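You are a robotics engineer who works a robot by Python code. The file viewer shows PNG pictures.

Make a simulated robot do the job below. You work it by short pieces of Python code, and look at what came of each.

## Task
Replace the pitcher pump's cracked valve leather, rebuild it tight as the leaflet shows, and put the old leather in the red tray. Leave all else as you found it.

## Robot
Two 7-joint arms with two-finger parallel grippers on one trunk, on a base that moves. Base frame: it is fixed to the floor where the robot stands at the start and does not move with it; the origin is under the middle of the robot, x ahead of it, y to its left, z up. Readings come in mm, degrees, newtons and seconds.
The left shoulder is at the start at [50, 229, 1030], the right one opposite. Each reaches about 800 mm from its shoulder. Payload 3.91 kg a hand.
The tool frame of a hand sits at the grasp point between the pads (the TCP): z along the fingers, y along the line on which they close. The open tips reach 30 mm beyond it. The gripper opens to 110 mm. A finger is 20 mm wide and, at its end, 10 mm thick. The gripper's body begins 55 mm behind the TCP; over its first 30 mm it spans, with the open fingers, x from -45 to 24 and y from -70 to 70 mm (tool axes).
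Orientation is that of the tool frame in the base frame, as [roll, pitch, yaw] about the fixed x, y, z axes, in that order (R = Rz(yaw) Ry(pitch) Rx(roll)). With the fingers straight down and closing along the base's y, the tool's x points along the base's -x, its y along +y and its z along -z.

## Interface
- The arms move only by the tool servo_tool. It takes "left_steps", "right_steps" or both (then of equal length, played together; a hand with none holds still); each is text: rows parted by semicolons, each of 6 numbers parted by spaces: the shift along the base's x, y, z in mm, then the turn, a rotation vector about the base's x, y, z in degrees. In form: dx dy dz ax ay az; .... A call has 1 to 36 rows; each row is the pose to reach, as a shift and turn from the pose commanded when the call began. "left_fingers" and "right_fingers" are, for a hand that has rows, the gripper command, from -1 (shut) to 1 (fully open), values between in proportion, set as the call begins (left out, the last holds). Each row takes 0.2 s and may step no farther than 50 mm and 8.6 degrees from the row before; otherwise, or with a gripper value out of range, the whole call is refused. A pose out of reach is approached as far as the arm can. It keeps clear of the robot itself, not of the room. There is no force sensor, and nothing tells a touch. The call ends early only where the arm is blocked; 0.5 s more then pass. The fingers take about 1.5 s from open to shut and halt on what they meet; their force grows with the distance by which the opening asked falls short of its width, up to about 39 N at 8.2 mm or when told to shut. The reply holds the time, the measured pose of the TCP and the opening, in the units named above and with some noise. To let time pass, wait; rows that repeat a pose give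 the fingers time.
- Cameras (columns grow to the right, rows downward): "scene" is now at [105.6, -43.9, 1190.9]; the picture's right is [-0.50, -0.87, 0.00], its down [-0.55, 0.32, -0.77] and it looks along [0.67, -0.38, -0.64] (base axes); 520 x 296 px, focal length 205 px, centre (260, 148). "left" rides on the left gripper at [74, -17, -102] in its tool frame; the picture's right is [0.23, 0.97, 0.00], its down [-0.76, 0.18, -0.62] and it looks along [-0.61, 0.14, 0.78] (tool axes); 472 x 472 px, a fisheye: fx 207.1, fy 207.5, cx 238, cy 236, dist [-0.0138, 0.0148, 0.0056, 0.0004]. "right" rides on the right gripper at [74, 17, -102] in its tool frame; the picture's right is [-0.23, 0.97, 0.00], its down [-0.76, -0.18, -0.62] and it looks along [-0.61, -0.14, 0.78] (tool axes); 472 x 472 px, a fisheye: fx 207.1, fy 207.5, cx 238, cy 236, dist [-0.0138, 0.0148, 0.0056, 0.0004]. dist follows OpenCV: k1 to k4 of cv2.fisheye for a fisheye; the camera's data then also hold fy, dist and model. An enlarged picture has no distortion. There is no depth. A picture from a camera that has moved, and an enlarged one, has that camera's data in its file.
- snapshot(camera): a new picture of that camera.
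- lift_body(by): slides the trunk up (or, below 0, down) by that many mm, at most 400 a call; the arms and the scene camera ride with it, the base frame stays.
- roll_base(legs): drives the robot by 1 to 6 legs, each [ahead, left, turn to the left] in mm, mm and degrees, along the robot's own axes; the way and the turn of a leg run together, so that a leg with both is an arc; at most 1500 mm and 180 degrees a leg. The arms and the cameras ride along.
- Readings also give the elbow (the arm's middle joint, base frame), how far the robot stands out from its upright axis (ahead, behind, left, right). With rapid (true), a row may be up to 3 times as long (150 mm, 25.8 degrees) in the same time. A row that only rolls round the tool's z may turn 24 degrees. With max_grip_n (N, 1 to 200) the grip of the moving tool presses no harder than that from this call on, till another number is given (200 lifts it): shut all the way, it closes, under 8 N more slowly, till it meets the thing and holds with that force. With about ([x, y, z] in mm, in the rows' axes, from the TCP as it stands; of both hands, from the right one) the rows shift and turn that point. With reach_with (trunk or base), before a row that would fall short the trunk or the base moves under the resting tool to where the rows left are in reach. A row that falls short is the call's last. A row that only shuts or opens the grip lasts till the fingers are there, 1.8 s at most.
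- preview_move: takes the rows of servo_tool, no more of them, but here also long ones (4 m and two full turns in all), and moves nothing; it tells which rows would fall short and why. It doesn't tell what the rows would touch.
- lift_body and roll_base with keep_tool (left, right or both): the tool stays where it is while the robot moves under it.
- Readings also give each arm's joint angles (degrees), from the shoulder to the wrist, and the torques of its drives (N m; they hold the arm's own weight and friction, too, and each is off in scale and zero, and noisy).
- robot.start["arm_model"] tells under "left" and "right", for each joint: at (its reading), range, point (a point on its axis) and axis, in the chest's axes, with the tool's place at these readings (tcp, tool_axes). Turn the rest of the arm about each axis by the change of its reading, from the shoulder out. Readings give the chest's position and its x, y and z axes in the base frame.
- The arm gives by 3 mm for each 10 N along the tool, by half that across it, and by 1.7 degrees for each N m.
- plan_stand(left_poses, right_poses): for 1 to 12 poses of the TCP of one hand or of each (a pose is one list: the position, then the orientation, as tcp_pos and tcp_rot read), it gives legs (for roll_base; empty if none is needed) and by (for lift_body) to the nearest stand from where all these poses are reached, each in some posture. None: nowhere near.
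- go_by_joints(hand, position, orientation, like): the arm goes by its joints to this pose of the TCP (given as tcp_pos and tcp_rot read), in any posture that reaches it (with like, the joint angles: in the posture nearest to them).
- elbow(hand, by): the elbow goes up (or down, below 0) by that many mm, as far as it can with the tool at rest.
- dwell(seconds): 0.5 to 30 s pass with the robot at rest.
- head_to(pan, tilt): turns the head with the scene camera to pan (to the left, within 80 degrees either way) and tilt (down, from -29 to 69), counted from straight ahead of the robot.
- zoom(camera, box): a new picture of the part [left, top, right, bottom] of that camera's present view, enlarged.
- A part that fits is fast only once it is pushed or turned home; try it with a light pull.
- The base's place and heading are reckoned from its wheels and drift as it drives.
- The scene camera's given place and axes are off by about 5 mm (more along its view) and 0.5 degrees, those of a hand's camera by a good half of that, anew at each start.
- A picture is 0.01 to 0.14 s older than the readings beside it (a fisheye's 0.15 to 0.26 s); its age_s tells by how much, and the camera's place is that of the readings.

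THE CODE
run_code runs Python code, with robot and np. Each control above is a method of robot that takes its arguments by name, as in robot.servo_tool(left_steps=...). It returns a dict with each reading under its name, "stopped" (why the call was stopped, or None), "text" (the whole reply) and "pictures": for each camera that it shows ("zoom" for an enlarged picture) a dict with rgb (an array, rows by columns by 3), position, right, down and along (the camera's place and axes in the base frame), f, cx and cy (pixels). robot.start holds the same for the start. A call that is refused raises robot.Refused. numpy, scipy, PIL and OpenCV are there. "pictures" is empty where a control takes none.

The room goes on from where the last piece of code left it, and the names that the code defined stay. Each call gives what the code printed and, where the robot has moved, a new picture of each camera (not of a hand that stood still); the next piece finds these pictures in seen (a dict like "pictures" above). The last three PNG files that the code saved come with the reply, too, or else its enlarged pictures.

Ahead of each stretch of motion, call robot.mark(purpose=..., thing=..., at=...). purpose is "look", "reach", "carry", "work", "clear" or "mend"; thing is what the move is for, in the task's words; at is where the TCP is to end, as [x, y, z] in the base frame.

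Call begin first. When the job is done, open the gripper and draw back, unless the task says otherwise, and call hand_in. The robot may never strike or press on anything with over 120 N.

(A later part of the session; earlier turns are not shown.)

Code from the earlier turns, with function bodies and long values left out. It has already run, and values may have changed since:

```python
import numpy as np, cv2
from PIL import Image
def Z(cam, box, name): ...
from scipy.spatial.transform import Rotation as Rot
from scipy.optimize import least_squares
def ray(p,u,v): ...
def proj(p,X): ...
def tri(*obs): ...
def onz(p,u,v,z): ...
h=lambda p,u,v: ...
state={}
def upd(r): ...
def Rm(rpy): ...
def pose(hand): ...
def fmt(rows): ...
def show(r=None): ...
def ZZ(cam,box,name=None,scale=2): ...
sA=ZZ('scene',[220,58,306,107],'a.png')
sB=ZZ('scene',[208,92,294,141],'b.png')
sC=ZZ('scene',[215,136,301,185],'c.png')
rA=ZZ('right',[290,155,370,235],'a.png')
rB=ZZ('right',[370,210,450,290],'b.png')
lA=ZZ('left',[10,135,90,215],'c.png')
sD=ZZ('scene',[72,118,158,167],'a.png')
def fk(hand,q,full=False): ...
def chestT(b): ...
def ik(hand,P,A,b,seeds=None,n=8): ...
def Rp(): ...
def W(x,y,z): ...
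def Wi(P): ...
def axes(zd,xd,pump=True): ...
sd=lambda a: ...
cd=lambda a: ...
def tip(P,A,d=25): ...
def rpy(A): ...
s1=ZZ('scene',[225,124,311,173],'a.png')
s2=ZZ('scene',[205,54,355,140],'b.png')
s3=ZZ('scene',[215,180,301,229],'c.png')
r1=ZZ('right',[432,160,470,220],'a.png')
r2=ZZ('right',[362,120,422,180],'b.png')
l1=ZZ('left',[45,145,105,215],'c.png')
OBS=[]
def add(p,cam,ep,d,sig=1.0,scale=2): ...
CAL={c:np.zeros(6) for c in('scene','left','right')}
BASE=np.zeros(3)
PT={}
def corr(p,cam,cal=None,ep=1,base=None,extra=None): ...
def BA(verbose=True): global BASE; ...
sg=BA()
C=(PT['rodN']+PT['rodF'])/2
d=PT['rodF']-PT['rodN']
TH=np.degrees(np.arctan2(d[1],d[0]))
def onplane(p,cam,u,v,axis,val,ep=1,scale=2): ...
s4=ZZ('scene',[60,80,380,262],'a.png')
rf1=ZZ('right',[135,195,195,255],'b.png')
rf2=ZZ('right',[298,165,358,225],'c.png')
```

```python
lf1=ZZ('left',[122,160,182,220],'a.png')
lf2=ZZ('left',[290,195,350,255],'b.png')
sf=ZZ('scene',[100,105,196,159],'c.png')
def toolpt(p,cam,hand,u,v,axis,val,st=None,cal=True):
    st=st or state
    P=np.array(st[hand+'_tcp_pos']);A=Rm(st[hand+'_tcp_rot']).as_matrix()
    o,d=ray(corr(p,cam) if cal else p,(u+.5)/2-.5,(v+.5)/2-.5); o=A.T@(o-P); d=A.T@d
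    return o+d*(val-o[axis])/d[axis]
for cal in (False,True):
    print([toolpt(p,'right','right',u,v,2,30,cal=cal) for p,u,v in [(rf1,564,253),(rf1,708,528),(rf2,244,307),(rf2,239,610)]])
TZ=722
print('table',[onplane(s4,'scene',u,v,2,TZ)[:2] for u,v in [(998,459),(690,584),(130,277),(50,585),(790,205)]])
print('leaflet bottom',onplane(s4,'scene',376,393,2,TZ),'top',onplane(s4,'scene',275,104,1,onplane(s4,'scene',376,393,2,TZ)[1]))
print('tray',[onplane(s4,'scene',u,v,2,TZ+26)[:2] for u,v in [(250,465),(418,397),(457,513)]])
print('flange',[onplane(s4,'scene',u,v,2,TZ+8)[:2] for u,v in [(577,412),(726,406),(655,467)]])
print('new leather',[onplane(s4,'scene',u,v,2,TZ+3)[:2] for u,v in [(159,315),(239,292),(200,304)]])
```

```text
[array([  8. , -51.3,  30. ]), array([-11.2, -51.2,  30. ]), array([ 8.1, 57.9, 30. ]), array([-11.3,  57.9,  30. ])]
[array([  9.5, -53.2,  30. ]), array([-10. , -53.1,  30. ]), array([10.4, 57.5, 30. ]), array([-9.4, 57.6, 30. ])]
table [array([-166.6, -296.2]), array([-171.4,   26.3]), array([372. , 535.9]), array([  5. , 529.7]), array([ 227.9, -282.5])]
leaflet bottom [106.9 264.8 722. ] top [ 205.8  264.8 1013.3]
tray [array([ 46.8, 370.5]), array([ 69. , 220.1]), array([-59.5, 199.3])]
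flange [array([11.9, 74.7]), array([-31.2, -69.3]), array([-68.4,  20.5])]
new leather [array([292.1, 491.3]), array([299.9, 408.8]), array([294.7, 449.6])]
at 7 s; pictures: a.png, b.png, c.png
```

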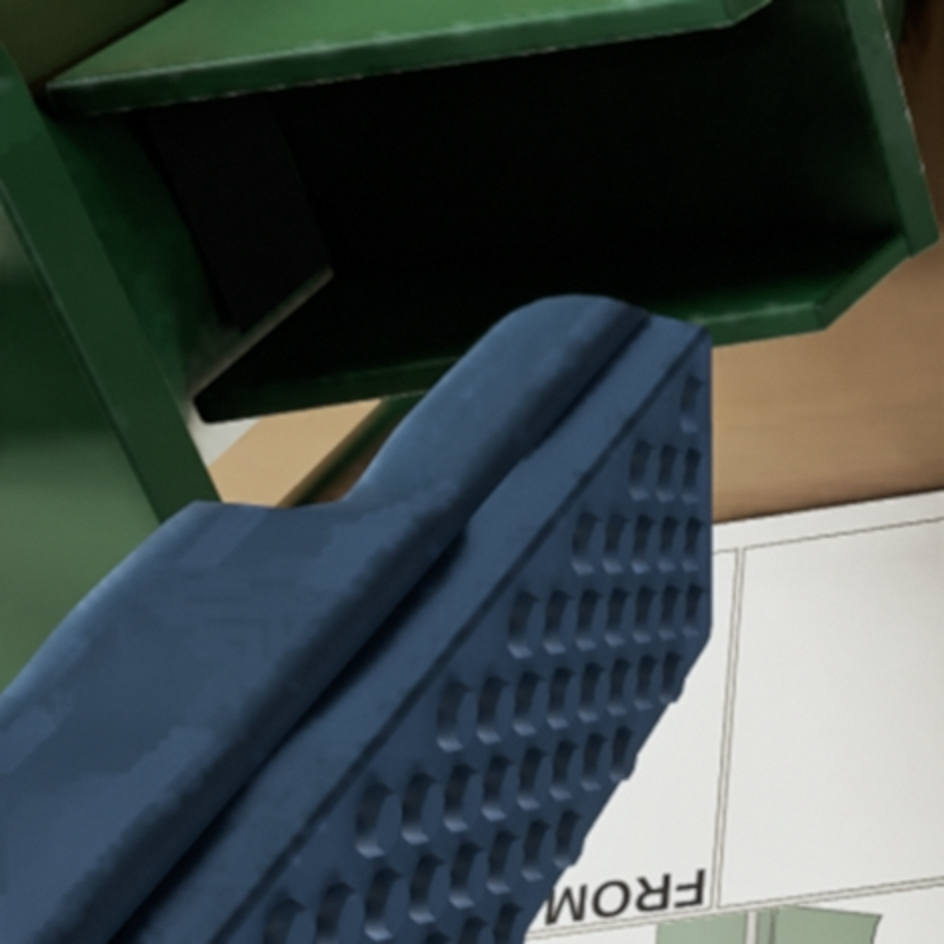

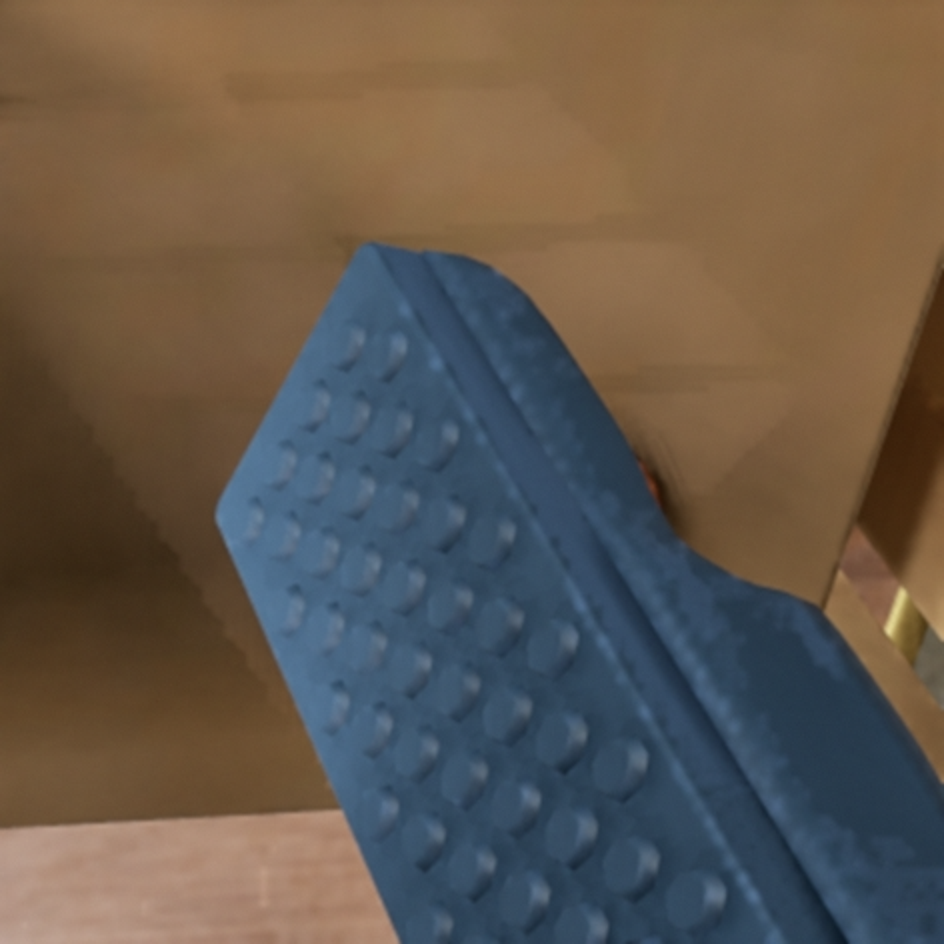

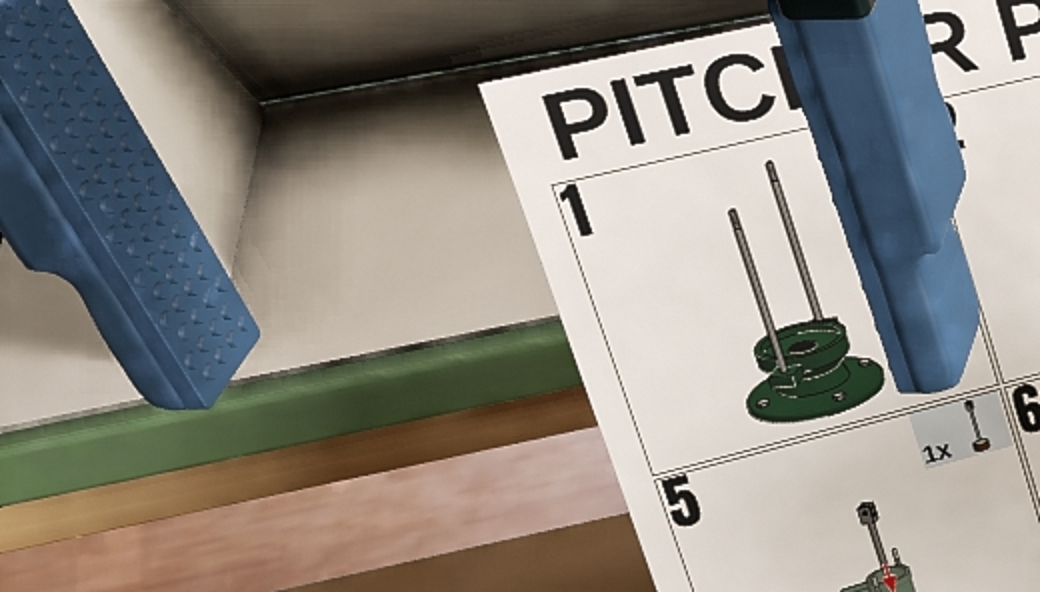

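```python
FOBS=[]
def addf(p,cam,hand,lst,st=None,sig=1.0):
    st=st or state
    P=np.array(st[hand+'_tcp_pos']);A=Rm(st[hand+'_tcp_rot']).as_matrix();w=st[hand+'_width']
    for sx,sy,u,v in lst: FOBS.append((p,cam,P,A,w,sx,sy,(u+.5)/2-.5,(v+.5)/2-.5,sig))
addf(rf1,'right','right',[(1,-1,564,253),(-1,-1,708,528)],sig=1.5)
addf(rf2,'right','right',[(1,1,244,307),(-1,1,239,610)],sig=1.5)
addf(lf1,'left','left',[(1,-1,710,328),(-1,-1,712,640)],sig=1.5)
addf(lf2,'left','left',[(1,1,369,240),(-1,1,215,518)],sig=1.5)
addf(sf,'scene','left',[(1,1,212,409),(-1,1,262,337),(1,-1,897,393)],sig=1.2)
LEVEL=[('rodN','rodF'),('hFL','hFR','hNL','hNR','pNLb','pNRb'),('bBL','bBR','bFL','bFR'),('lugL','lugR')]
FP=np.array([10,.5,30.])
def BA(verbose=True):
    global BASE,FP
    names=sorted({o[3] for o in OBS}); names=[n for n in names if len({tuple(np.round(o[0]['position']/5)) for o in OBS if o[3]==n})>1]
    obs=[o for o in OBS if o[3] in names]
    pics=[];pi={}
    for o in obs:
        if id(o[0]) not in pi: pi[id(o[0])]=len(pics); pics.append((o[0],o[1],o[2]))
    for o in FOBS:
        if id(o[0]) not in pi: pi[id(o[0])]=len(pics); pics.append((o[0],o[1],1))
    X0=[PT[n] if n in PT else tri(*[(corr(o[0],o[1],ep=o[2]),o[4],o[5]) for o in obs if o[3]==n])[0] for n in names]
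    cams=['scene','left','right']; npi=len(pics); K=24+6*npi
    x0=np.r_[np.concatenate([CAL[c] for c in cams]),BASE,FP-[10,.5,30],np.zeros(6*npi),np.ravel(X0)]
    pri=np.r_[[4,4,6,.6,.6,.6],[2.5,2.5,3,.35,.35,.35],[2.5,2.5,3,.35,.35,.35],[4,4,.6],[.3,.5,.3],np.tile([.25,.25,.25,.04,.04,.04],npi)]
    grp=[np.array([(names.index(o[3]),o[4],o[5],o[6]) for o in obs if id(o[0])==id(p[0])]).reshape(-1,4) for p in pics]
    fg=[[o for o in FOBS if id(o[0])==id(p[0])] for p in pics]
    lv=[[names.index(n) for n in L if n in names] for L in LEVEL]
    def f(x):
        X=x[K:].reshape(-1,3); out=[]; fp=x[21:24]+[10,.5,30]
        for j,(p,cam,ep) in enumerate(pics):
            i=cams.index(cam); q=corr(p,cam,x[6*i:6*i+6],ep,x[18:21],x[24+6*j:30+6*j]); g=grp[j]
            if len(g): out.append(((proj(q,X[g[:,0].astype(int)])-g[:,1:3])/g[:,3:4]).ravel())
            for o in fg[j]: out.append((proj(q,o[2]+o[3]@[o[5]*fp[0],o[6]*(o[4]/2+fp[1]),fp[2]])-o[7:9])/o[9])
        for L in lv: out.append((X[L,2]-X[L,2].mean())/.3)
        return np.r_[np.concatenate(out),x[:K]/pri]
    r=least_squares(f,x0,loss='soft_l1',f_scale=2,max_nfev=15)
    x=r.x
    for i,c in enumerate(cams): CAL[c]=x[6*i:6*i+6]
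    BASE=x[18:21]; FP=x[21:24]+[10,.5,30]
    for n,X in zip(names,x[K:].reshape(-1,3)): PT[n]=X
    cov=np.linalg.inv(r.jac.T@r.jac); sg=np.sqrt(np.diag(cov))
    if verbose:
        with np.printoptions(precision=2):
            for i,c in enumerate(cams): print(c,CAL[c],'+-',sg[6*i:6*i+6])
            print('base',BASE,'finger',FP)
        k=0
        for j,g in enumerate(grp):
            nn=[names[int(a[0])] for a in g]+['f']*len(fg[j])
            e=r.fun[k:k+2*len(nn)].reshape(-1,2); k+=2*len(nn)
            bad=[(a,ee.round(1).tolist()) for a,ee in zip(nn,e) if np.hypot(*ee)>2.2]
            if bad or verbose>1: print(j,pics[j][1],'rms %.2f'%np.sqrt((e**2).mean()),bad)
    return dict(zip(names,sg[K:].reshape(-1,3)))
def refit(v=True):
    global C,TH
    sg=BA(v)
    C=(PT['rodN']+PT['rodF'])/2; C[2]=0; d=PT['rodF']-PT['rodN']; TH=np.degrees(np.arctan2(d[1],d[0])); print(C,TH)
    return sg
sg=refit(2)
for n in PT: print(n,PT[n],Wi(PT[n]),sg[n])
```

```text
scene [-0.68 -3.94  2.24 -0.29 -0.43 -0.76] +- [1.74 1.5  1.29 0.21 0.2  0.12]
left [-1.66  0.63  2.64  0.22 -0.16 -0.23] +- [0.62 0.67 0.99 0.23 0.2  0.12]
right [-3.61 -1.18 -3.37 -0.36  0.03 -0.14] +- [0.42 0.54 0.95 0.17 0.13 0.09]
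base [ 1.79  0.58 -0.3 ] finger [ 9.84  0.69 30.  ]
0 scene rms 0.78 [('nNLt', [-0.5, 3.0])]
1 scene rms 0.87 []
2 left rms 1.07 [('pNRb', [4.1, -2.1])]
3 right rms 1.42 [('pNRt', [-5.7, -1.7]), ('pNLt', [1.0, -2.9])]
4 right rms 0.45 []
5 scene rms 0.83 [('bFL', [-0.2, 2.2])]
6 scene rms 0.52 []
7 right rms 1.20 [('bFL', [-0.4, 3.2])]
8 right rms 0.26 []
9 left rms 0.68 []
10 scene rms 0.14 []
11 right rms 0.26 []
12 right rms 0.46 []
13 left rms 0.55 []
14 left rms 0.33 []
15 scene rms 1.06 []
[ 530.9 -277.7    0. ] -7.34123466152766
bBL [ 580.4 -239.3  734.7] [ 44.2  44.4 734.7] [1.6 1.  1.7]
bBR [ 569.1 -327.4  734.6] [ 44.2 -44.3 734.6] [1.7 0.9 1.7]
bFL [ 491.8 -228.2  734.7] [-45.1  44.1 734.7] [1.4 0.9 1.7]
bFR [ 481.6 -316.2  734.5] [-44.  -44.4 734.5] [1.4 0.9 1.7]
cFLt [ 544.1 -267.7 1036.6] [  11.8   11.6 1036.6] [0.8 0.8 1.1]
cFRt [ 541.  -291.  1036.5] [  11.7  -11.8 1036.5] [0.9 0.9 1.1]
cNLb [ 521.7 -265.2 1001.2] [ -10.8   11.2 1001.2] [0.8 0.7 1.1]
cNLt [ 521.6 -264.6 1037.4] [ -11.    11.8 1037.4] [0.8 0.7 1. ]
cNRb [ 518.3 -287.8 1001.4] [ -11.2  -11.6 1001.4] [1.4 1.  1.4]
cNRt [ 518.9 -288.1 1036.8] [ -10.6  -11.9 1036.8] [0.8 0.7 1. ]
hFL [ 548.3 -264.   964.6] [ 15.5  15.9 964.6] [1.1 0.8 1.2]
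hFR [ 545.  -295.6  964.5] [ 16.2 -15.9 964.5] [1.  0.8 1.2]
hNL [ 517.5 -259.9  964.5] [-15.6  15.9 964.5] [0.9 0.7 1.1]
hNR [ 513.3 -291.6  964.7] [-15.7 -16.  964.7] [0.9 0.7 1.1]
lugL [ 459.6 -257.1  811.8] [-73.3  11.3 811.8] [1.2 0.8 1.4]
lugR [ 456.8 -280.7  811.7] [-73.1 -12.5 811.7] [1.2 0.8 1.4]
nNLt [ 528.2 -263.2 1037.7] [  -4.6   14.  1037.7] [0.8 0.8 1.1]
pNLb [ 514.2 -325.6  964.8] [-10.5 -49.6 964.8] [0.9 0.8 1.2]
pNLt [ 513.7 -323.1 1037.2] [ -11.2  -47.2 1037.2] [0.9 0.8 1.1]
pNRb [ 511.2 -348.7  964.8] [-10.5 -72.9 964.8] [1.  0.9 1.2]
pNRt [ 511.  -346.8 1037. ] [ -10.9  -71.  1037. ] [0.9 0.8 1.2]
pinA [ 508.9 -273.9 1025. ] [ -22.3    1.  1025. ] [0.8 0.7 1. ]
pinB [ 501.6 -333.6 1024.6] [ -21.9  -59.1 1024.6] [0.9 0.7 1.1]
rodF [ 592.6 -285.7  981. ] [ 62.2   0.  981. ] [1.3 0.9 1.1]
rodN [ 469.3 -269.8  981.3] [-62.2   0.  981.3] [0.8 0.6 1. ]
stud [887.7 126.5 743.6] [302.2 446.5 743.6] [4.5 3.2 3.4]
at 7 s; pictures: none, as the robot has not moved
```

```python
def overlay(p,cam,polys,name,scale=2,ep=1,pts=None,crop=None):
    q=corr(p,cam,ep=ep)
    im=cv2.resize(p['rgb'],None,fx=scale,fy=scale,interpolation=cv2.INTER_CUBIC).copy()
    cols=[(0,255,255),(255,255,0),(255,0,255),(255,255,255)]
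    for i,pl in enumerate(polys):
        col=cols[0]
        if isinstance(pl,tuple): pl,ci=pl; col=cols[ci]
        uv=(proj(q,np.array(pl))+.5)*scale-.5
        cv2.polylines(im,[np.round(uv*16).astype(np.int32)],False,col,1,cv2.LINE_AA,4)
    for X in (pts or []):
        uv=(proj(q,np.array(X))+.5)*scale-.5
        cv2.drawMarker(im,tuple(int(round(a)) for a in uv),(255,0,255),cv2.MARKER_CROSS,14,1)
    if crop: im=im[crop[1]:crop[3],crop[0]:crop[2]]
    Image.fromarray(im).save(name)
def circ(c,r,ax=2,n=48,fr=None):
    fr=fr or (lambda v:W(*v)); out=[]
    for t in np.linspace(0,2*np.pi,n+1):
        v=np.array(c,float); i,j=[(1,2),(0,2),(0,1)][ax]; v[i]+=r*np.cos(t); v[j]+=r*np.sin(t); out.append(fr(v))
    return out
def boxl(lo,hi,fr=None):
    fr=fr or (lambda v:W(*v)); b=[lo,hi]; g=lambda i,j,k:fr(np.array([b[i][0],b[j][1],b[k][2]],float))
    return [[g(0,0,k),g(0,1,k),g(1,1,k),g(1,0,k),g(0,0,k)] for k in(0,1)]+[[g(i,j,0),g(i,j,1)] for i in(0,1) for j in (0,1)]
M=boxl((-11.3,-71.5,964.6),(11.3,-48,1037))+boxl((-11.3,-11.8,1001),(11.3,11.8,1037))+[circ((-22.2,0.5,1024.8),8,0),circ((-22.2,-59.5,1024.8),8,0),circ((-62.3,0,978),4),circ((62.3,0,978),4)]
overlay(s1,'scene',M,'a.png'); overlay(l1,'left',M,'b.png')
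M2=[circ((0,0,730.5),74),circ((0,0,794),49),circ((0,0,794),42.5),circ((0,0,794),41),circ((-62.3,0,811.7),5.2),circ((0,0,722),74)]
overlay(s3,'scene',M2,'c.png')
```

```text
at 7 s; pictures: a.png, b.png, c.png
```

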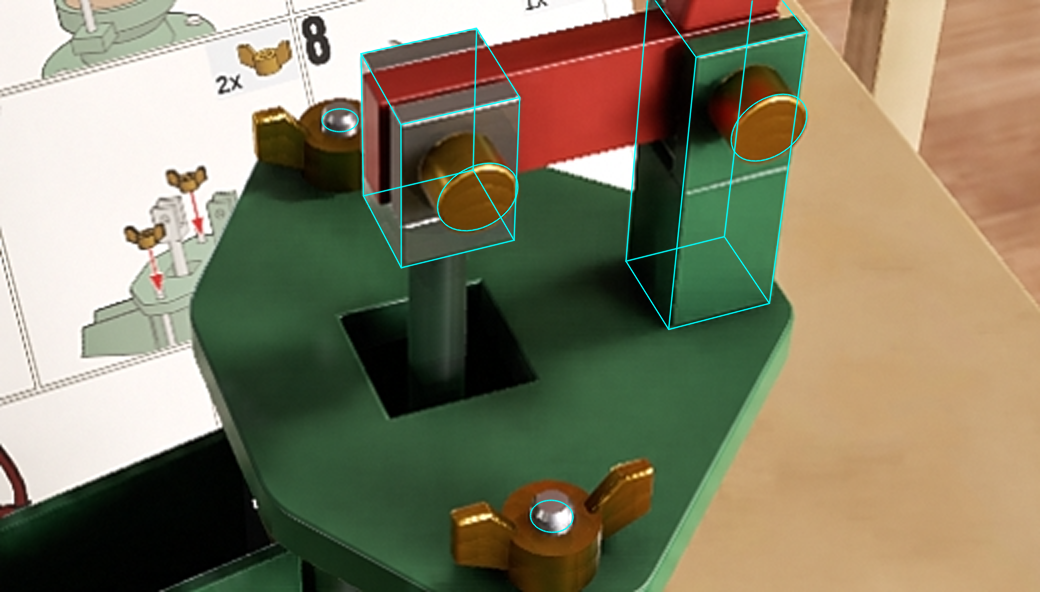

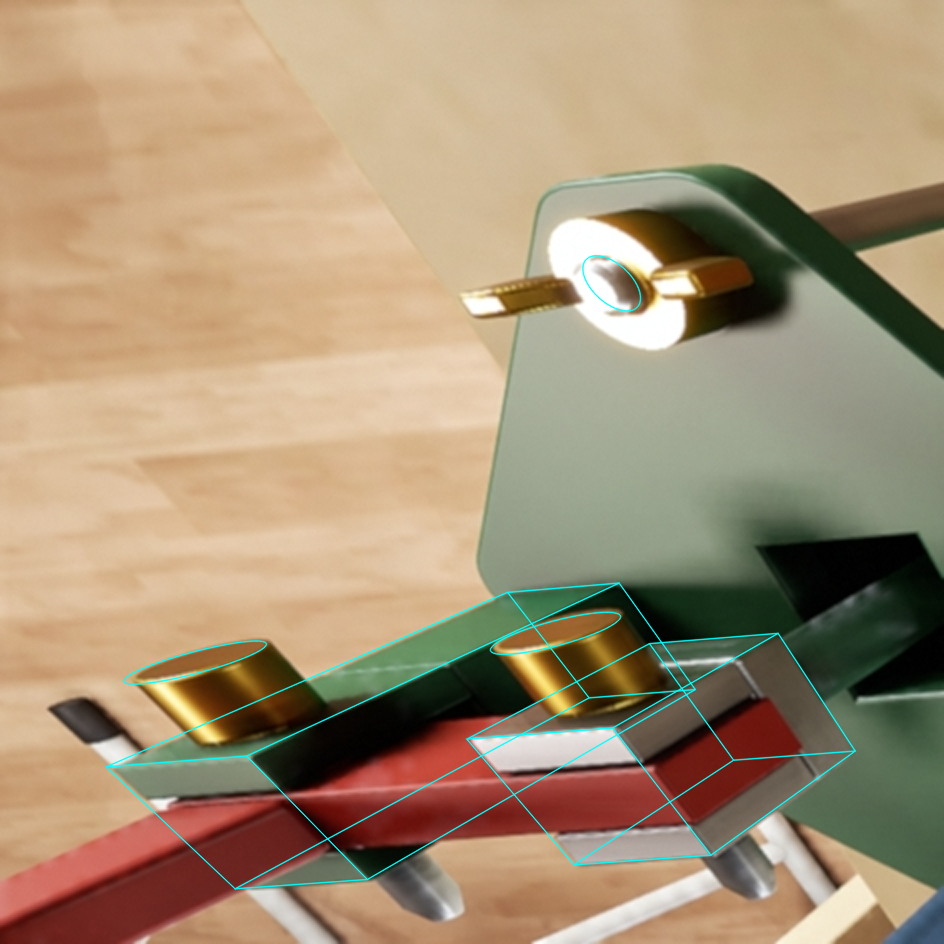

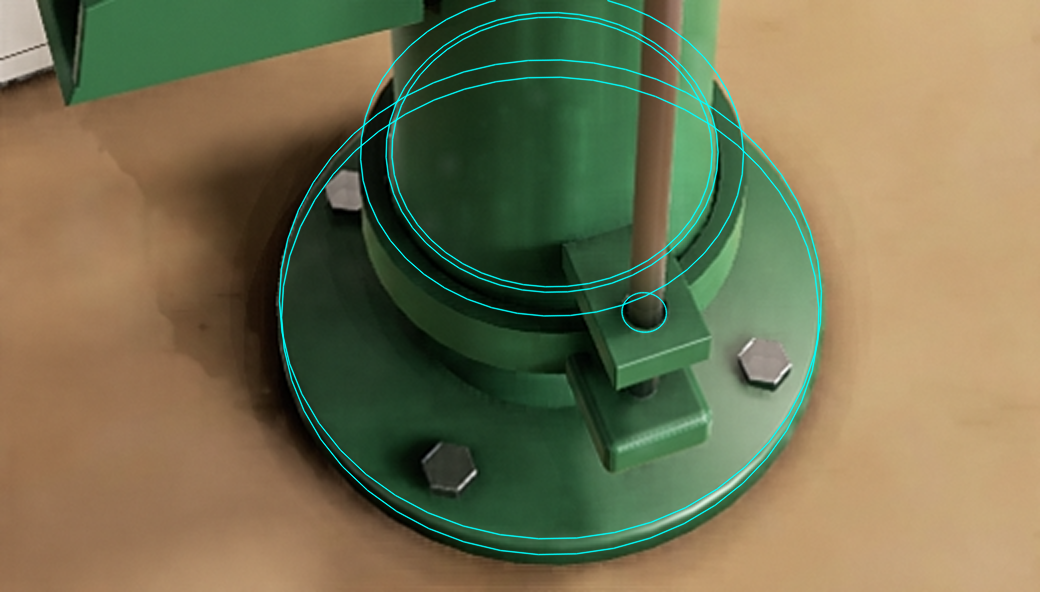

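```python
from scipy.spatial.transform import Slerp
TZ=720.5
def sbox(X,lo,hi):
    lo=np.array(lo,float);hi=np.array(hi,float); q=np.abs(X-(lo+hi)/2)-(hi-lo)/2
    return np.linalg.norm(np.maximum(q,0),axis=1)+np.minimum(q.max(1),0)
def scyl(X,c,r,z0,z1):
    q=np.stack([np.hypot(X[:,0]-c[0],X[:,1]-c[1])-r,np.abs(X[:,2]-(z0+z1)/2)-(z1-z0)/2],1)
    return np.linalg.norm(np.maximum(q,0),axis=1)+np.minimum(q.max(1),0)
def scap(X,a,b,r):
    a=np.array(a,float);b=np.array(b,float);t=np.clip((X-a)@(b-a)/((b-a)@(b-a)),0,1)
    return np.linalg.norm(X-a-t[:,None]*(b-a),axis=1)-r
def sleaf(X):
    a=np.radians(18.7); Y=X-[105,0,TZ]; Y=np.stack([Y[:,0]*np.cos(a)-Y[:,2]*np.sin(a),Y[:,1],Y[:,0]*np.sin(a)+Y[:,2]*np.cos(a)],1)
    return sbox(Y,(0,-165,0),(15,268,312))
ENV={'table':lambda X:sbox(X,(-170,-297,TZ-25),(375,535,TZ)),
'leaflet':sleaf,'tray':lambda X:sbox(X,(-82,198,TZ),(70,372,TZ+28)),
'flange':lambda X:scyl(X,(0,0),75,TZ,735),'cup':lambda X:scyl(X,(0,0),50,735,788),
'rods':lambda X:np.minimum(scyl(X,(-62.3,0),4,760,981),scyl(X,(62.3,0),4,760,981)),
'barrel':lambda X:scyl(X,(0,0),41,780,953),'spout':lambda X:sbox(X,(-21,35,885),(21,115,938)),
'cap':lambda X:sbox(X,(-76,-76,952),(76,46,965)),'post':lambda X:sbox(X,(-11.3,-72,964),(11.3,-48,1037)),
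'clevis':lambda X:sbox(X,(-11.3,-12,964),(11.3,12,1037)),
'nutN':lambda X:scyl(X,(-62.3,0),21,964,987),'nutF':lambda X:scyl(X,(62.3,0),21,964,987),
'handle':lambda X:np.min([sbox(X,(-5,-71,1012),(5,15,1037)),scap(X,(0,-58,1037),(0,-61,1080),12),scap(X,(0,-61,1080),(0,-46,1135),12),scap(X,(0,-46,1135),(0,-24,1185),12)],0)}
def bpts(lo,hi,s=6):
    g=[np.linspace(lo[i],hi[i],max(2,int((hi[i]-lo[i])/s)+2)) for i in range(3)]
    G=np.stack(np.meshgrid(*g,indexing='ij'),-1).reshape(-1,3)
    return G[np.any(np.isclose(G,lo)|np.isclose(G,hi),axis=1)]
def handpts(hand,w):
    cy=-17 if hand=='left' else 17
    f=np.vstack([bpts((-10,w/2,0),(10,w/2+10,30),4),bpts((-10,w/2,-55),(10,w/2+17,0),5)]); f=np.vstack([f,f*[1,-1,1]])
    b=np.vstack([bpts((-45,-70,-85),(24,70,-55)),bpts((-45,-78,-120),(30,78,-85),8)])
    t=np.linspace(0,2*np.pi,30)
    wr=np.vstack([np.stack([r*np.cos(t),r*np.sin(t),0*t+z],1) for z,r in[(-125,46),(-140,46),(-155,46),(-170,55),(-190,62),(-215,58),(-240,35)]])
    al=np.array([-.61,-.14*np.sign(cy),.78]); ri=np.array([-.23*np.sign(cy),.97,0]); dn=np.cross(al,ri)
    cam=np.array([74,cy,-102])+bpts((-23,-23,-30),(23,23,3))@np.stack([ri,dn,al])
    return dict(finger=f,body=b,wrist=wr,cam=cam)
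def clear(hand,poses,w,skip=(),held=None,n=5,lim=25):
    H=handpts(hand,w); res={}
    if held is not None: H['held']=held
    for i,(P,A) in enumerate(poses):
        for hn,pts in H.items():
            X=((pts@A.T+P)-C)@Rp()
            for en,fn in ENV.items():
                if en in skip or (hn,en) in skip: continue
                d=fn(X).min()
                if d<res.get((hn,en),(1e9,))[0]: res[(hn,en)]=(d,i)
    out=sorted(res.items(),key=lambda kv:kv[1][0])[:n]
    return [(a+'/'+b,round(float(d),1),i) for (a,b),(d,i) in out if d<lim]
def cur(hand): return np.array(state[hand+'_tcp_pos'],float),Rm(state[hand+'_tcp_rot']).as_matrix()
def path(way,v=35.,wv=7.,blend=30.,n=None,ease=True):
    # way: list of (P,A); corners rounded; returns dense-resampled poses, one per row
    Ps=[];Rs=[]
    for (P0,A0),(P1,A1) in zip(way[:-1],way[1:]):
        rv=Rot.from_matrix(A1@A0.T).as_rotvec(); L=max(np.linalg.norm(P1-P0),np.degrees(np.linalg.norm(rv))*v/wv,1e-3); m=max(1,int(np.ceil(L/1.)))
        for t in np.arange(m)/m: Ps.append(P0+(P1-P0)*t); Rs.append(Rot.from_rotvec(rv*t).as_matrix()@A0)
    Ps.append(way[-1][0]);Rs.append(way[-1][1]); Ps=np.array(Ps,float);Rs=np.array(Rs); N=len(Ps)
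    if blend>0 and len(way)>2:
        P2=Ps.copy();R2=Rs.copy()
        for i in range(N):
            k=int(min(blend,i,N-1-i))
            P2[i]=Ps[i-k:i+k+1].mean(0); U,_,Vt=np.linalg.svd(Rs[i-k:i+k+1].mean(0)); R2[i]=U@Vt
        Ps,Rs=P2,R2
    if n is None: n=max(2,int(np.ceil((N-1)/v))+(2 if ease else 0))
    sp=np.ones(n)
    if ease:
        for j,fr in enumerate([.35,.75]):
            if j<n: sp[j]=min(sp[j],fr)
        for j,fr in enumerate([.25,.65]):
            if j<n: sp[n-1-j]=min(sp[n-1-j],fr)
    s=np.cumsum(sp)/sp.sum()*(N-1); out=[]
    for x in s:
        i=min(int(x),N-2); t=x-i
        out.append((Ps[i]*(1-t)+Ps[i+1]*t, Rot.from_rotvec(Rot.from_matrix(Rs[i+1]@Rs[i].T).as_rotvec()*t).as_matrix()@Rs[i]))
    return out
CMD={hd:cur(hd) for hd in('left','right')}
def rows_of(poses,ref):
    return [list(P-ref[0])+list(np.degrees(Rot.from_matrix(A@ref[1].T).as_rotvec())) for P,A in poses]
def fing(w): return float(np.clip(w/55.-1,-1,1))
def perr(hand,pose=None):
    P,A=cur(hand); Q,B=pose or CMD[hand]
    return Rp().T@(P-Q), Rp().T@np.degrees(Rot.from_matrix(A@B.T).as_rotvec())
def rep(hands=('left','right')):
    for hd in hands:
        e=perr(hd)
        with np.printoptions(precision=2): print(hd,'tcp(pump)',Wi(cur(hd)[0]),'w',state[hd+'_width'],'meas-cmd',e[0],e[1],'q',np.round(state[hd+'_joint angles']).astype(int).tolist())
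    print('t',state['time_s'],'stopped',state['stopped'],'chest z',state['chest position'][2])
def go(left=None,right=None,lw=None,rw=None,preview=False,quiet=False,**kw):
    pl={k:list(v) for k,v in (('left',left),('right',right)) if v}
    n=max(len(v) for v in pl.values())
    for v in pl.values(): v+= [v[-1]]*(n-len(v))
    for i0 in range(0,n,36):
        a=dict(kw)
        for hd,v in pl.items(): a[hd+'_steps']=fmt(rows_of(v[i0:i0+36],CMD[hd]))
        if preview:
            print(n,'rows:',robot.preview_move(**{k:x for k,x in a.items() if k.endswith('_steps')})['text']); return
        if lw is not None: a['left_fingers']=fing(lw)
        if rw is not None: a['right_fingers']=fing(rw)
        r=upd(robot.servo_tool(**a))
        for hd,v in pl.items(): CMD[hd]=v[i0:i0+36][-1]
        if r['stopped']: print(r['text']); break
    if not quiet: rep(pl.keys())
    return r
def sh(pose,d,tool=False):
    P,A=pose; return (P+(A if tool else Rp())@np.array(d,float),A)
def mark(pu,th,pose): robot.mark(purpose=pu,thing=th,at=[round(float(x),1) for x in pose[0]])
gA=tip(W(-23.2,0.6,1024.9),axes([0,-sd(45),-cd(45)],[-1,0,0]),24)
gB=tip(W(-23.2,-59.4,1024.8),axes([0,sd(65),-cd(65)],[-1,0,0]),24)
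pA=path([CMD['left'],sh(gA,(0,0,-35),True)],n=16)
pB=path([CMD['right'],sh(gB,(25,0,-110),True),sh(gB,(0,0,-40),True)],n=20)
print(clear('left',pA+[gA],40),clear('right',pB+[gB],40))
go(pA+[gA],pB+[gB],preview=True)
```

```text
[('finger/clevis', 1.9, 16), ('finger/handle', 8.2, 16), ('finger/nutN', 18.0, 16), ('finger/post', 23.7, 16)] [('finger/handle', 1.2, 20), ('finger/post', 1.9, 20)]
21 rows: right hand would fall short: row 14, 15, 16, 17, 18, 19, 20, 21 (row 14: joint 1, 5 at its end (1 is at the shoulder); short by 6.0 mm and 1.0 degrees; another posture of the arm reaches the last pose; with reach_with the robot looks for a place from which the rows are in reach)
at 7 s; pictures: scene
```

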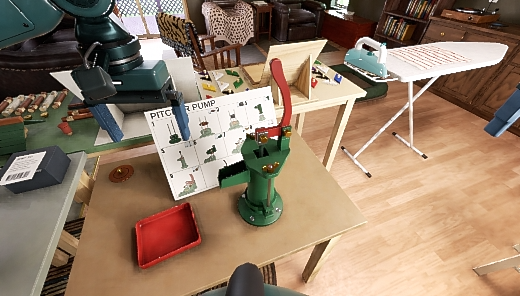

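```python
def body():
    c=state['chest position']; ax=state['chest axes']; 
    return (c[0],c[1],state['robot x, y, heading'][2],c[2])
def fkw(hand,q,full=False):
    c,Rc=chestT(body()); P,A,pts,_=fk(hand,q,True)
    return (Rc@P+c,Rc@A,[Rc@p+c for p in pts]) if full else (Rc@P+c,Rc@A)
print(fkw('right',state['right_joint angles'])[0],state['right_tcp_pos'])
pre=sh(gB,(0,0,-90),True)
o=ik('right',*pre,body(),seeds=[np.array([45,45,-40,85,125,-90,17.])])[0]; print(o)
q0=np.array(state['right_joint angles']);q1=o[3]
pp=[fkw('right',q0+(q1-q0)*t) for t in np.linspace(0,1,11)]
for P,A in pp: print(Wi(P),A[:,2])
print(clear('right',pp,110,lim=200))
o2=ik('right',*gB,body(),seeds=[q1])[0]; print(o2)
```

```text
[ 237.4 -612.7 1148.6] [237.8, -612.1, 1150.0]
(np.False_, np.float64(-19.058958883587124), np.float64(0.004024773484254326), array([ 68.6,  40.7, -52.9,  66.4, 131.3, -95.9,  11.9]))
[-248.3 -369.7 1148.6] [ 0. -0. -1.]
[-256.1 -384.5 1130.1] [ 0.1  0.1 -1. ]
[-254.6 -390.9 1107.6] [ 0.2  0.3 -0.9]
[-243.1 -388.8 1084.2] [ 0.3  0.4 -0.9]
[-222.1 -378.1 1063.1] [ 0.3  0.5 -0.8]
[-193.1 -359.1 1047. ] [ 0.4  0.6 -0.7]
[-158.6 -332.1 1037.7] [ 0.4  0.7 -0.6]
[-121.5 -297.8 1036.1] [ 0.3  0.8 -0.5]
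[ -84.8 -257.3 1042.3] [ 0.3  0.8 -0.5]
[ -51.4 -211.7 1055.1] [ 0.2  0.9 -0.4]
[ -23.2 -162.7 1073. ] [ 0.1  0.9 -0.4]
[('finger/handle', 45.3, 10), ('finger/post', 83.5, 10), ('finger/cap', 94.2, 10), ('finger/clevis', 124.1, 10), ('body/handle', 126.6, 10)]
(np.False_, np.float64(-28.47565186351534), np.float64(0.0020362760609599836), array([ 58.8,  35.6, -47.7,  78.3, 122.9, -86.5,  18.4]))
at 7 s; pictures: none, as the robot has not moved
```

```python
def rpy(A): return [float(x) for x in Rot.from_matrix(A).as_euler('xyz',degrees=True)]
def goj(hand,pose,like):
    r=upd(robot.go_by_joints(hand=hand,position=[float(x) for x in pose[0]],orientation=rpy(pose[1]),like=[float(x) for x in like]))
    CMD[hand]=pose; rep([hand]); return r
mark('reach','pivot pin',sh(gB,(0,0,-30),True))
goj('right',pre,q1)
mark('reach','the two pins',sh(gA,(0,0,-30),True))
pA=path([CMD['left'],sh(gA,(0,0,-30),True)],n=11)
pB=path([CMD['right'],sh(gB,(0,0,-30),True)],n=11)
r=go(pA,pB,lw=34,rw=34)
```

```text
right tcp(pump) [ -22.89 -162.12 1072.8 ] w 109.9 meas-cmd [ 0.31  0.6  -0.18] [ 0.   -0.2   0.24] q [68, 41, -52, 66, 131, -96, 12]
t 10.4 stopped None chest z 1172.2
left tcp(pump) [ -22.8    39.14 1063.  ] w 33.5 meas-cmd [ 0.4   0.36 -0.08] [0.1  0.3  0.14] q [83, 39, -77, 112, 88, -55, 90]
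right tcp(pump) [ -23.2  -108.02 1046.9 ] w 34.0 meas-cmd [-0.    0.32 -0.72] [-0.    0.1   0.24] q [63, 39, -53, 75, 129, -88, 15]
t 13.1 stopped None chest z 1172.5
at 13 s; pictures: scene, right, left
```

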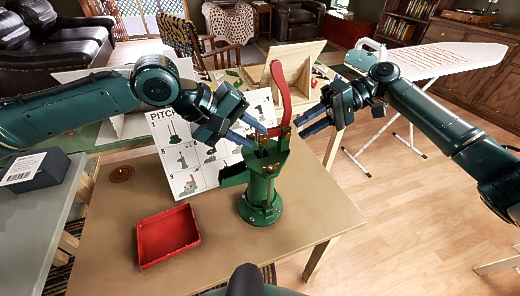

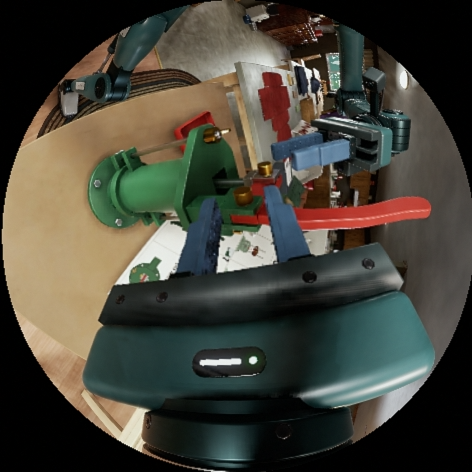

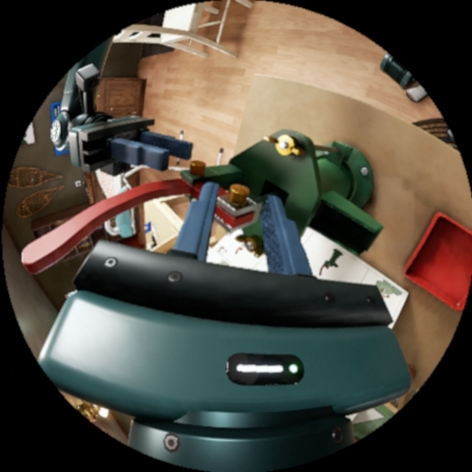

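```python
st2=dict(state)
l2=ZZ('left',[175,125,305,255],'a.png')
r3=ZZ('right',[185,118,305,238],'b.png')
s5=ZZ('scene',[235,112,321,161],'c.png')
```

```text
at 13 s; pictures: a.png, b.png, c.png
```

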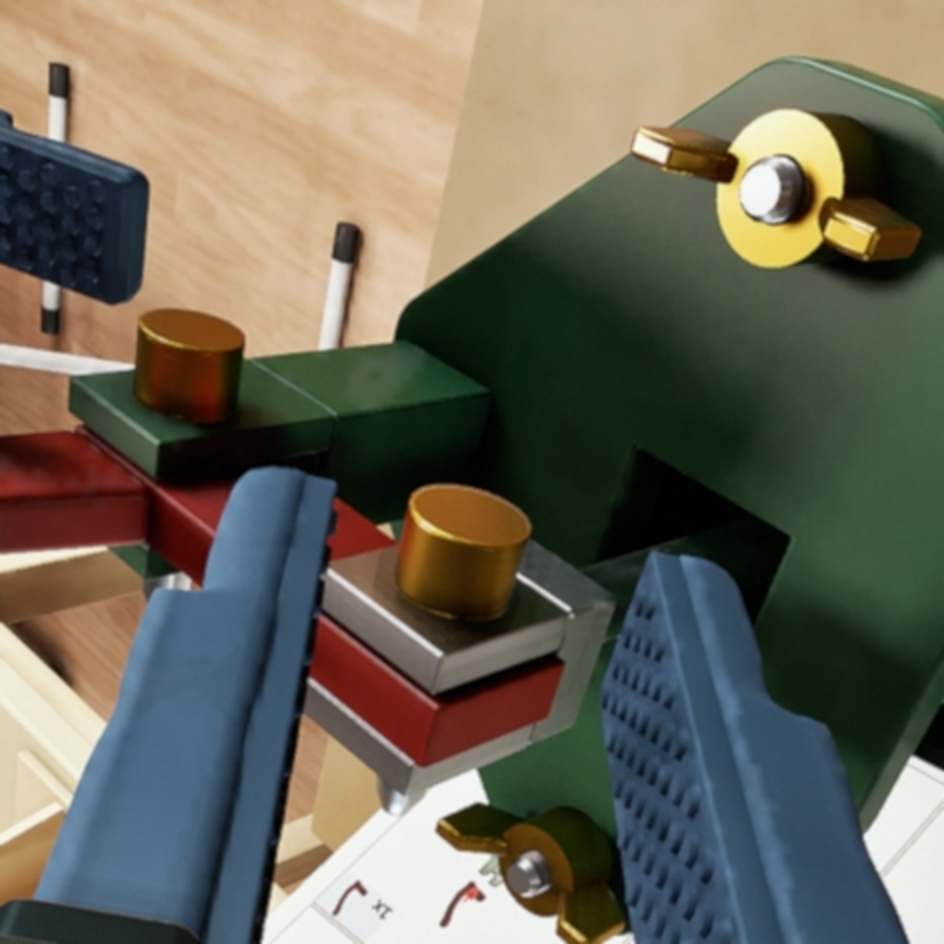

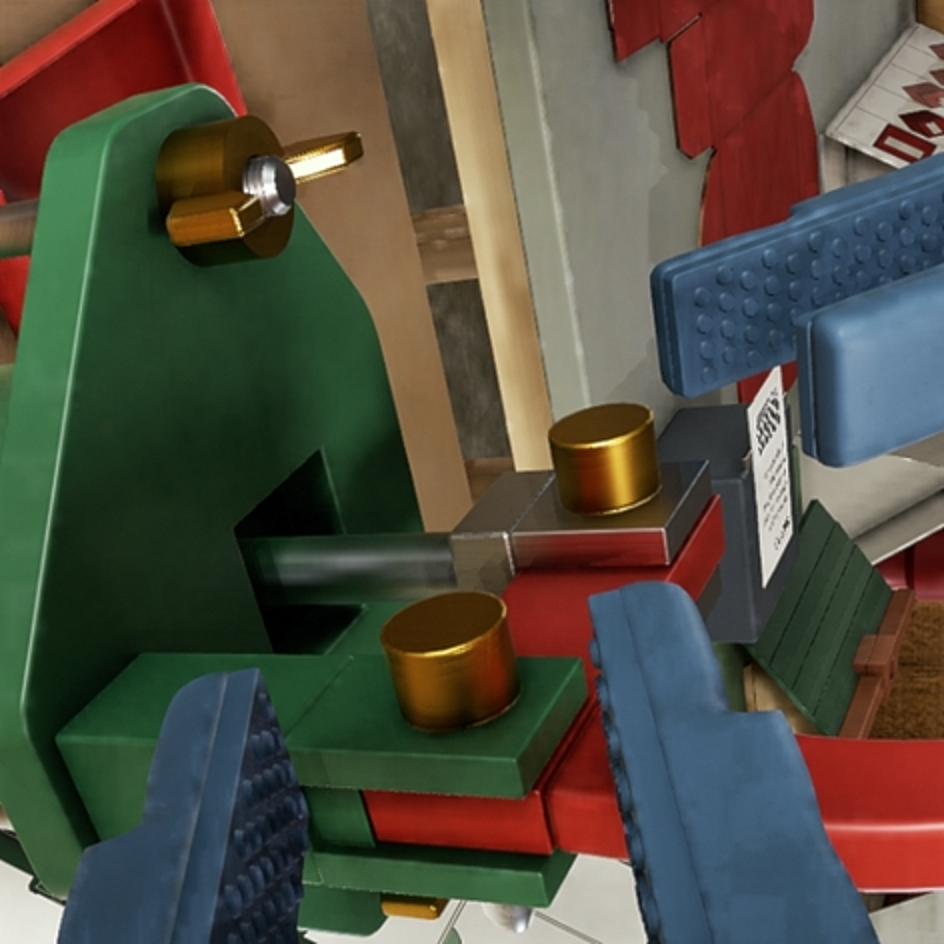

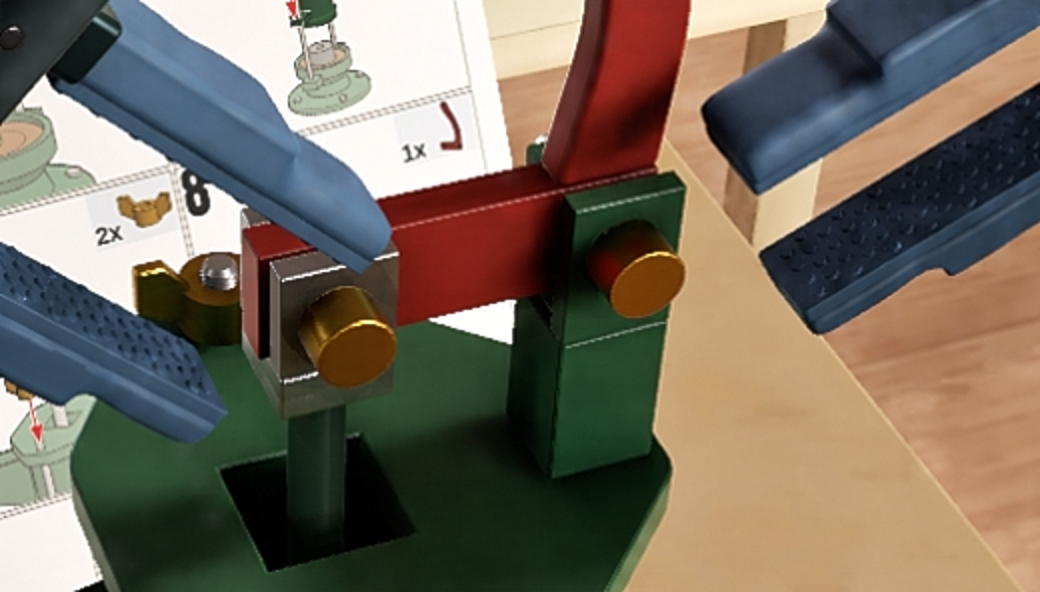

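```python
add(l2,'left',1,dict(rodN=(760,192),rodF=(522,878),pinA=(470,514),pinB=(191,331),hNR=(637,446),hNL=(790,538),pNLb=(492,392),pNRb=(404,341),pNLt=(158,445),pNRt=(69,378),cNLt=(441,655),cNRt=(328,567),cNLb=(616,600),nNLt=(438,707),cFLt=(405,793)))
add(r3,'right',1,dict(rodN=(286,184),pinA=(601,425),pinB=(444,623),hNL=(322,449),hNR=(234,527),hFL=(364,606),pNLb=(141,654),pNRb=(57,737),pNLt=(581,659),pNRt=(517,759),cNLt=(709,461),cNRt=(667,530),cNRb=(452,533),nNLt=(721,495)))
add(s5,'scene',1,dict(pinA=(357,354),pinB=(648,284),rodF=(218,259),hFL=(218,467),hFR=(361,434),hNR=(416,532),hNL=(269,572),pNLb=(552,478),pNRb=(650,453),pNLt=(578,212),pNRt=(686,186),cNLt=(282,282),cNRt=(398,255),cNLb=(284,419)))
addf(l2,'left','left',[(1,-1,336,482),(1,1,652,552),(-1,1,601,700)],sig=1.5)
addf(r3,'right','right',[(1,-1,258,669),(1,1,589,597)],sig=1.5)
addf(r3,'right','left',[(1,1,667,277),(-1,1,680,394)],sig=2)
addf(s5,'scene','left',[(1,1,228,412),(-1,1,198,350),(1,-1,363,273)],sig=1.5)
addf(s5,'scene','right',[(1,-1,804,308),(-1,-1,760,255),(1,1,757,194)],sig=1.5)
OBS[:]=[o for o in OBS if not ((o[0] is r1 and o[3] in('pNRt','pNLt')) or (o[0] is l1 and o[3]=='pNRb'))]
LEVEL[1]=('hFL','hNL')
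sg=refit(2)
for n in PT: print(n,PT[n],Wi(PT[n]),sg[n])
```

```text
scene [-0.23 -4.11  2.49 -0.26 -0.54 -0.76] +- [1.31 1.1  0.72 0.13 0.15 0.09]
left [-1.3   0.32  2.49  0.04 -0.18 -0.18] +- [0.4  0.45 0.47 0.14 0.1  0.08]
right [-3.36 -1.62 -3.36 -0.5   0.08 -0.08] +- [0.36 0.43 0.52 0.12 0.08 0.06]
base [ 2.14  0.2  -0.29] finger [ 9.84  0.98 30.22]
0 scene rms 0.73 [('nNLt', [-0.4, 2.7])]
1 scene rms 1.04 [('pNLt', [2.9, 1.1]), ('cNLt', [-0.7, 2.1])]
2 left rms 0.82 []
3 right rms 0.90 [('hFR', [-2.2, 0.9]), ('cNRt', [1.1, -2.3])]
4 right rms 0.50 []
5 scene rms 0.85 []
6 scene rms 0.54 []
7 right rms 1.05 [('bFL', [-0.4, 2.7])]
8 right rms 0.21 []
9 left rms 0.82 []
10 scene rms 0.05 []
11 left rms 0.93 [('cNRt', [-2.5, -1.0])]
12 right rms 0.87 [('f', [2.0, 1.5]), ('f', [1.8, 2.7])]
13 scene rms 0.96 [('rodF', [0.9, 2.3]), ('f', [-1.8, -2.3]), ('f', [0.7, 2.3])]
14 right rms 0.40 []
15 right rms 0.50 []
16 left rms 0.45 []
17 left rms 0.51 []
18 scene rms 1.16 []
[ 531.6 -277.4    0. ] -7.119084152744639
bBL [ 581.5 -239.   735. ] [ 44.7  44.4 735. ] [1.1 0.8 1. ]
bBR [ 570.5 -327.   735. ] [ 44.8 -44.4 735. ] [1.2 0.7 1. ]
bFL [ 492.8 -227.9  735.1] [-44.6  44.3 735.1] [0.9 0.7 0.9]
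bFR [ 482.8 -315.9  734.8] [-43.6 -44.2 734.8] [0.9 0.7 1. ]
cFLt [ 544.3 -267.6 1036.9] [  11.4   11.4 1036.9] [0.5 0.6 0.6]
cFRt [ 541.3 -290.7 1037. ] [  11.3  -11.9 1037. ] [0.4 0.6 0.6]
cNLb [ 522.2 -264.9 1001.6] [ -10.8   11.2 1001.6] [0.4 0.4 0.4]
cNLt [ 521.7 -264.3 1037.7] [ -11.4   11.8 1037.7] [0.3 0.3 0.3]
cNRb [ 518.6 -287.3 1002.2] [ -11.7  -11.5 1002.2] [0.4 0.3 0.4]
cNRt [ 519.  -287.4 1037.4] [ -11.2  -11.4 1037.4] [0.3 0.3 0.3]
hFL [ 549.8 -263.8  964.6] [ 16.4  15.8 964.6] [0.5 0.4 0.4]
hFR [ 545.7 -295.5  964.7] [ 16.2 -16.2 964.7] [0.5 0.5 0.6]
hNL [ 518.1 -259.7  964.7] [-15.6  15.9 964.7] [0.3 0.3 0.3]
hNR [ 513.8 -291.4  965. ] [-16.  -16.1 965. ] [0.3 0.3 0.3]
lugL [ 460.6 -257.   812.1] [-73.   11.5 812.1] [0.7 0.6 0.7]
lugR [ 457.8 -280.5  812.1] [-72.9 -12.2 812.1] [0.7 0.5 0.8]
nNLt [ 528.5 -263.  1038.3] [  -4.9   13.9 1038.3] [0.3 0.3 0.3]
pNLb [ 514.4 -324.8  965.4] [-11.1 -49.2 965.4] [0.3 0.3 0.3]
pNLt [ 514.4 -323.7 1037.3] [ -11.3  -48.  1037.3] [0.3 0.3 0.3]
pNRb [ 511.5 -347.6  965.4] [-11.2 -72.1 965.4] [0.3 0.3 0.4]
pNRt [ 511.5 -346.9 1037.3] [ -11.3  -71.4 1037.3] [0.3 0.3 0.3]
pinA [ 509.2 -273.8 1025.2] [ -22.7    0.8 1025.2] [0.3 0.3 0.3]
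pinB [ 501.9 -333.4 1024.9] [ -22.5  -59.2 1024.9] [0.3 0.3 0.3]
rodF [ 593.3 -285.1  981.4] [ 62.1  -0.  981.4] [0.7 0.5 0.5]
rodN [ 469.9 -269.7  981.6] [-62.1   0.  981.6] [0.3 0.3 0.3]
stud [889.5 127.5 744.3] [305.  446.2 744.3] [3.3 2.6 2.3]
at 13 s; pictures: none, as the robot has not moved
```

```python
def comp(hand,pose,k=1.):
    # command pose that should land on pose, from the present free-air error
    P,A=cur(hand);Q,B=CMD[hand]
    return (pose[0]-k*(P-Q), Rot.from_rotvec(-k*Rot.from_matrix(A@B.T).as_rotvec()).as_matrix()@pose[1])
def grip(left=None,right=None,**kw):
    return go([CMD['left']] if left is not None else None,[CMD['right']] if right is not None else None,lw=left,rw=right,**kw)
gA=tip(W(-23.5,0.8,1025.2),axes([0,-sd(45),-cd(45)],[-1,0,0]),24)
gB=tip(W(-23.4,-59.2,1024.9),axes([0,sd(65),-cd(65)],[-1,0,0]),24)
mark('reach','the two pins',gA)
go(path([CMD['left'],comp('left',gA)],n=4),path([CMD['right'],comp('right',gB)],n=4))
print(perr('left',gA),perr('right',gB))
r=grip(0,0)
print(perr('left',gA),perr('right',gB))
l3=ZZ('left',[195,155,275,235],'a.png')
r4=ZZ('right',[200,155,280,235],'b.png')
s6=ZZ('scene',[235,112,321,161],'c.png')
```

```text
left tcp(pump) [ -24.17   16.06 1041.2 ] w 33.5 meas-cmd [-0.27 -1.36 -1.05] [-0.1   0.    0.06] q [82, 36, -80, 109, 85, -52, 91]
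right tcp(pump) [ -22.71  -81.11 1034.5 ] w 34.0 meas-cmd [ 0.68  0.17 -1.26] [0.   0.2  0.26] q [63, 38, -56, 78, 128, -83, 16]
t 14.3 stopped None chest z 1171.4
(array([-0.7, -1.7, -1. ]), array([-0.2, -0.3, -0.1])) (array([ 0.7, -0.2, -0.5]), array([-0. ,  0.1,  0. ]))
left tcp(pump) [ -24.08   16.17 1041.  ] w 14.2 meas-cmd [-0.18 -1.24 -1.25] [-0.1   0.1   0.06] q [82, 36, -80, 109, 85, -52, 91]
right tcp(pump) [ -22.61  -81.1  1034.5 ] w 14.4 meas-cmd [ 0.78  0.18 -1.26] [0.   0.2  0.26] q [63, 38, -56, 78, 128, -83, 16]
t 15.0 stopped None chest z 1171.4
(array([-0.6, -1.6, -1.2]), array([-0.2, -0.2, -0.1])) (array([ 0.8, -0.1, -0.5]), array([-0. ,  0.1,  0. ]))
at 15 s; pictures: scene, right, left, a.png, b.png, c.png
```

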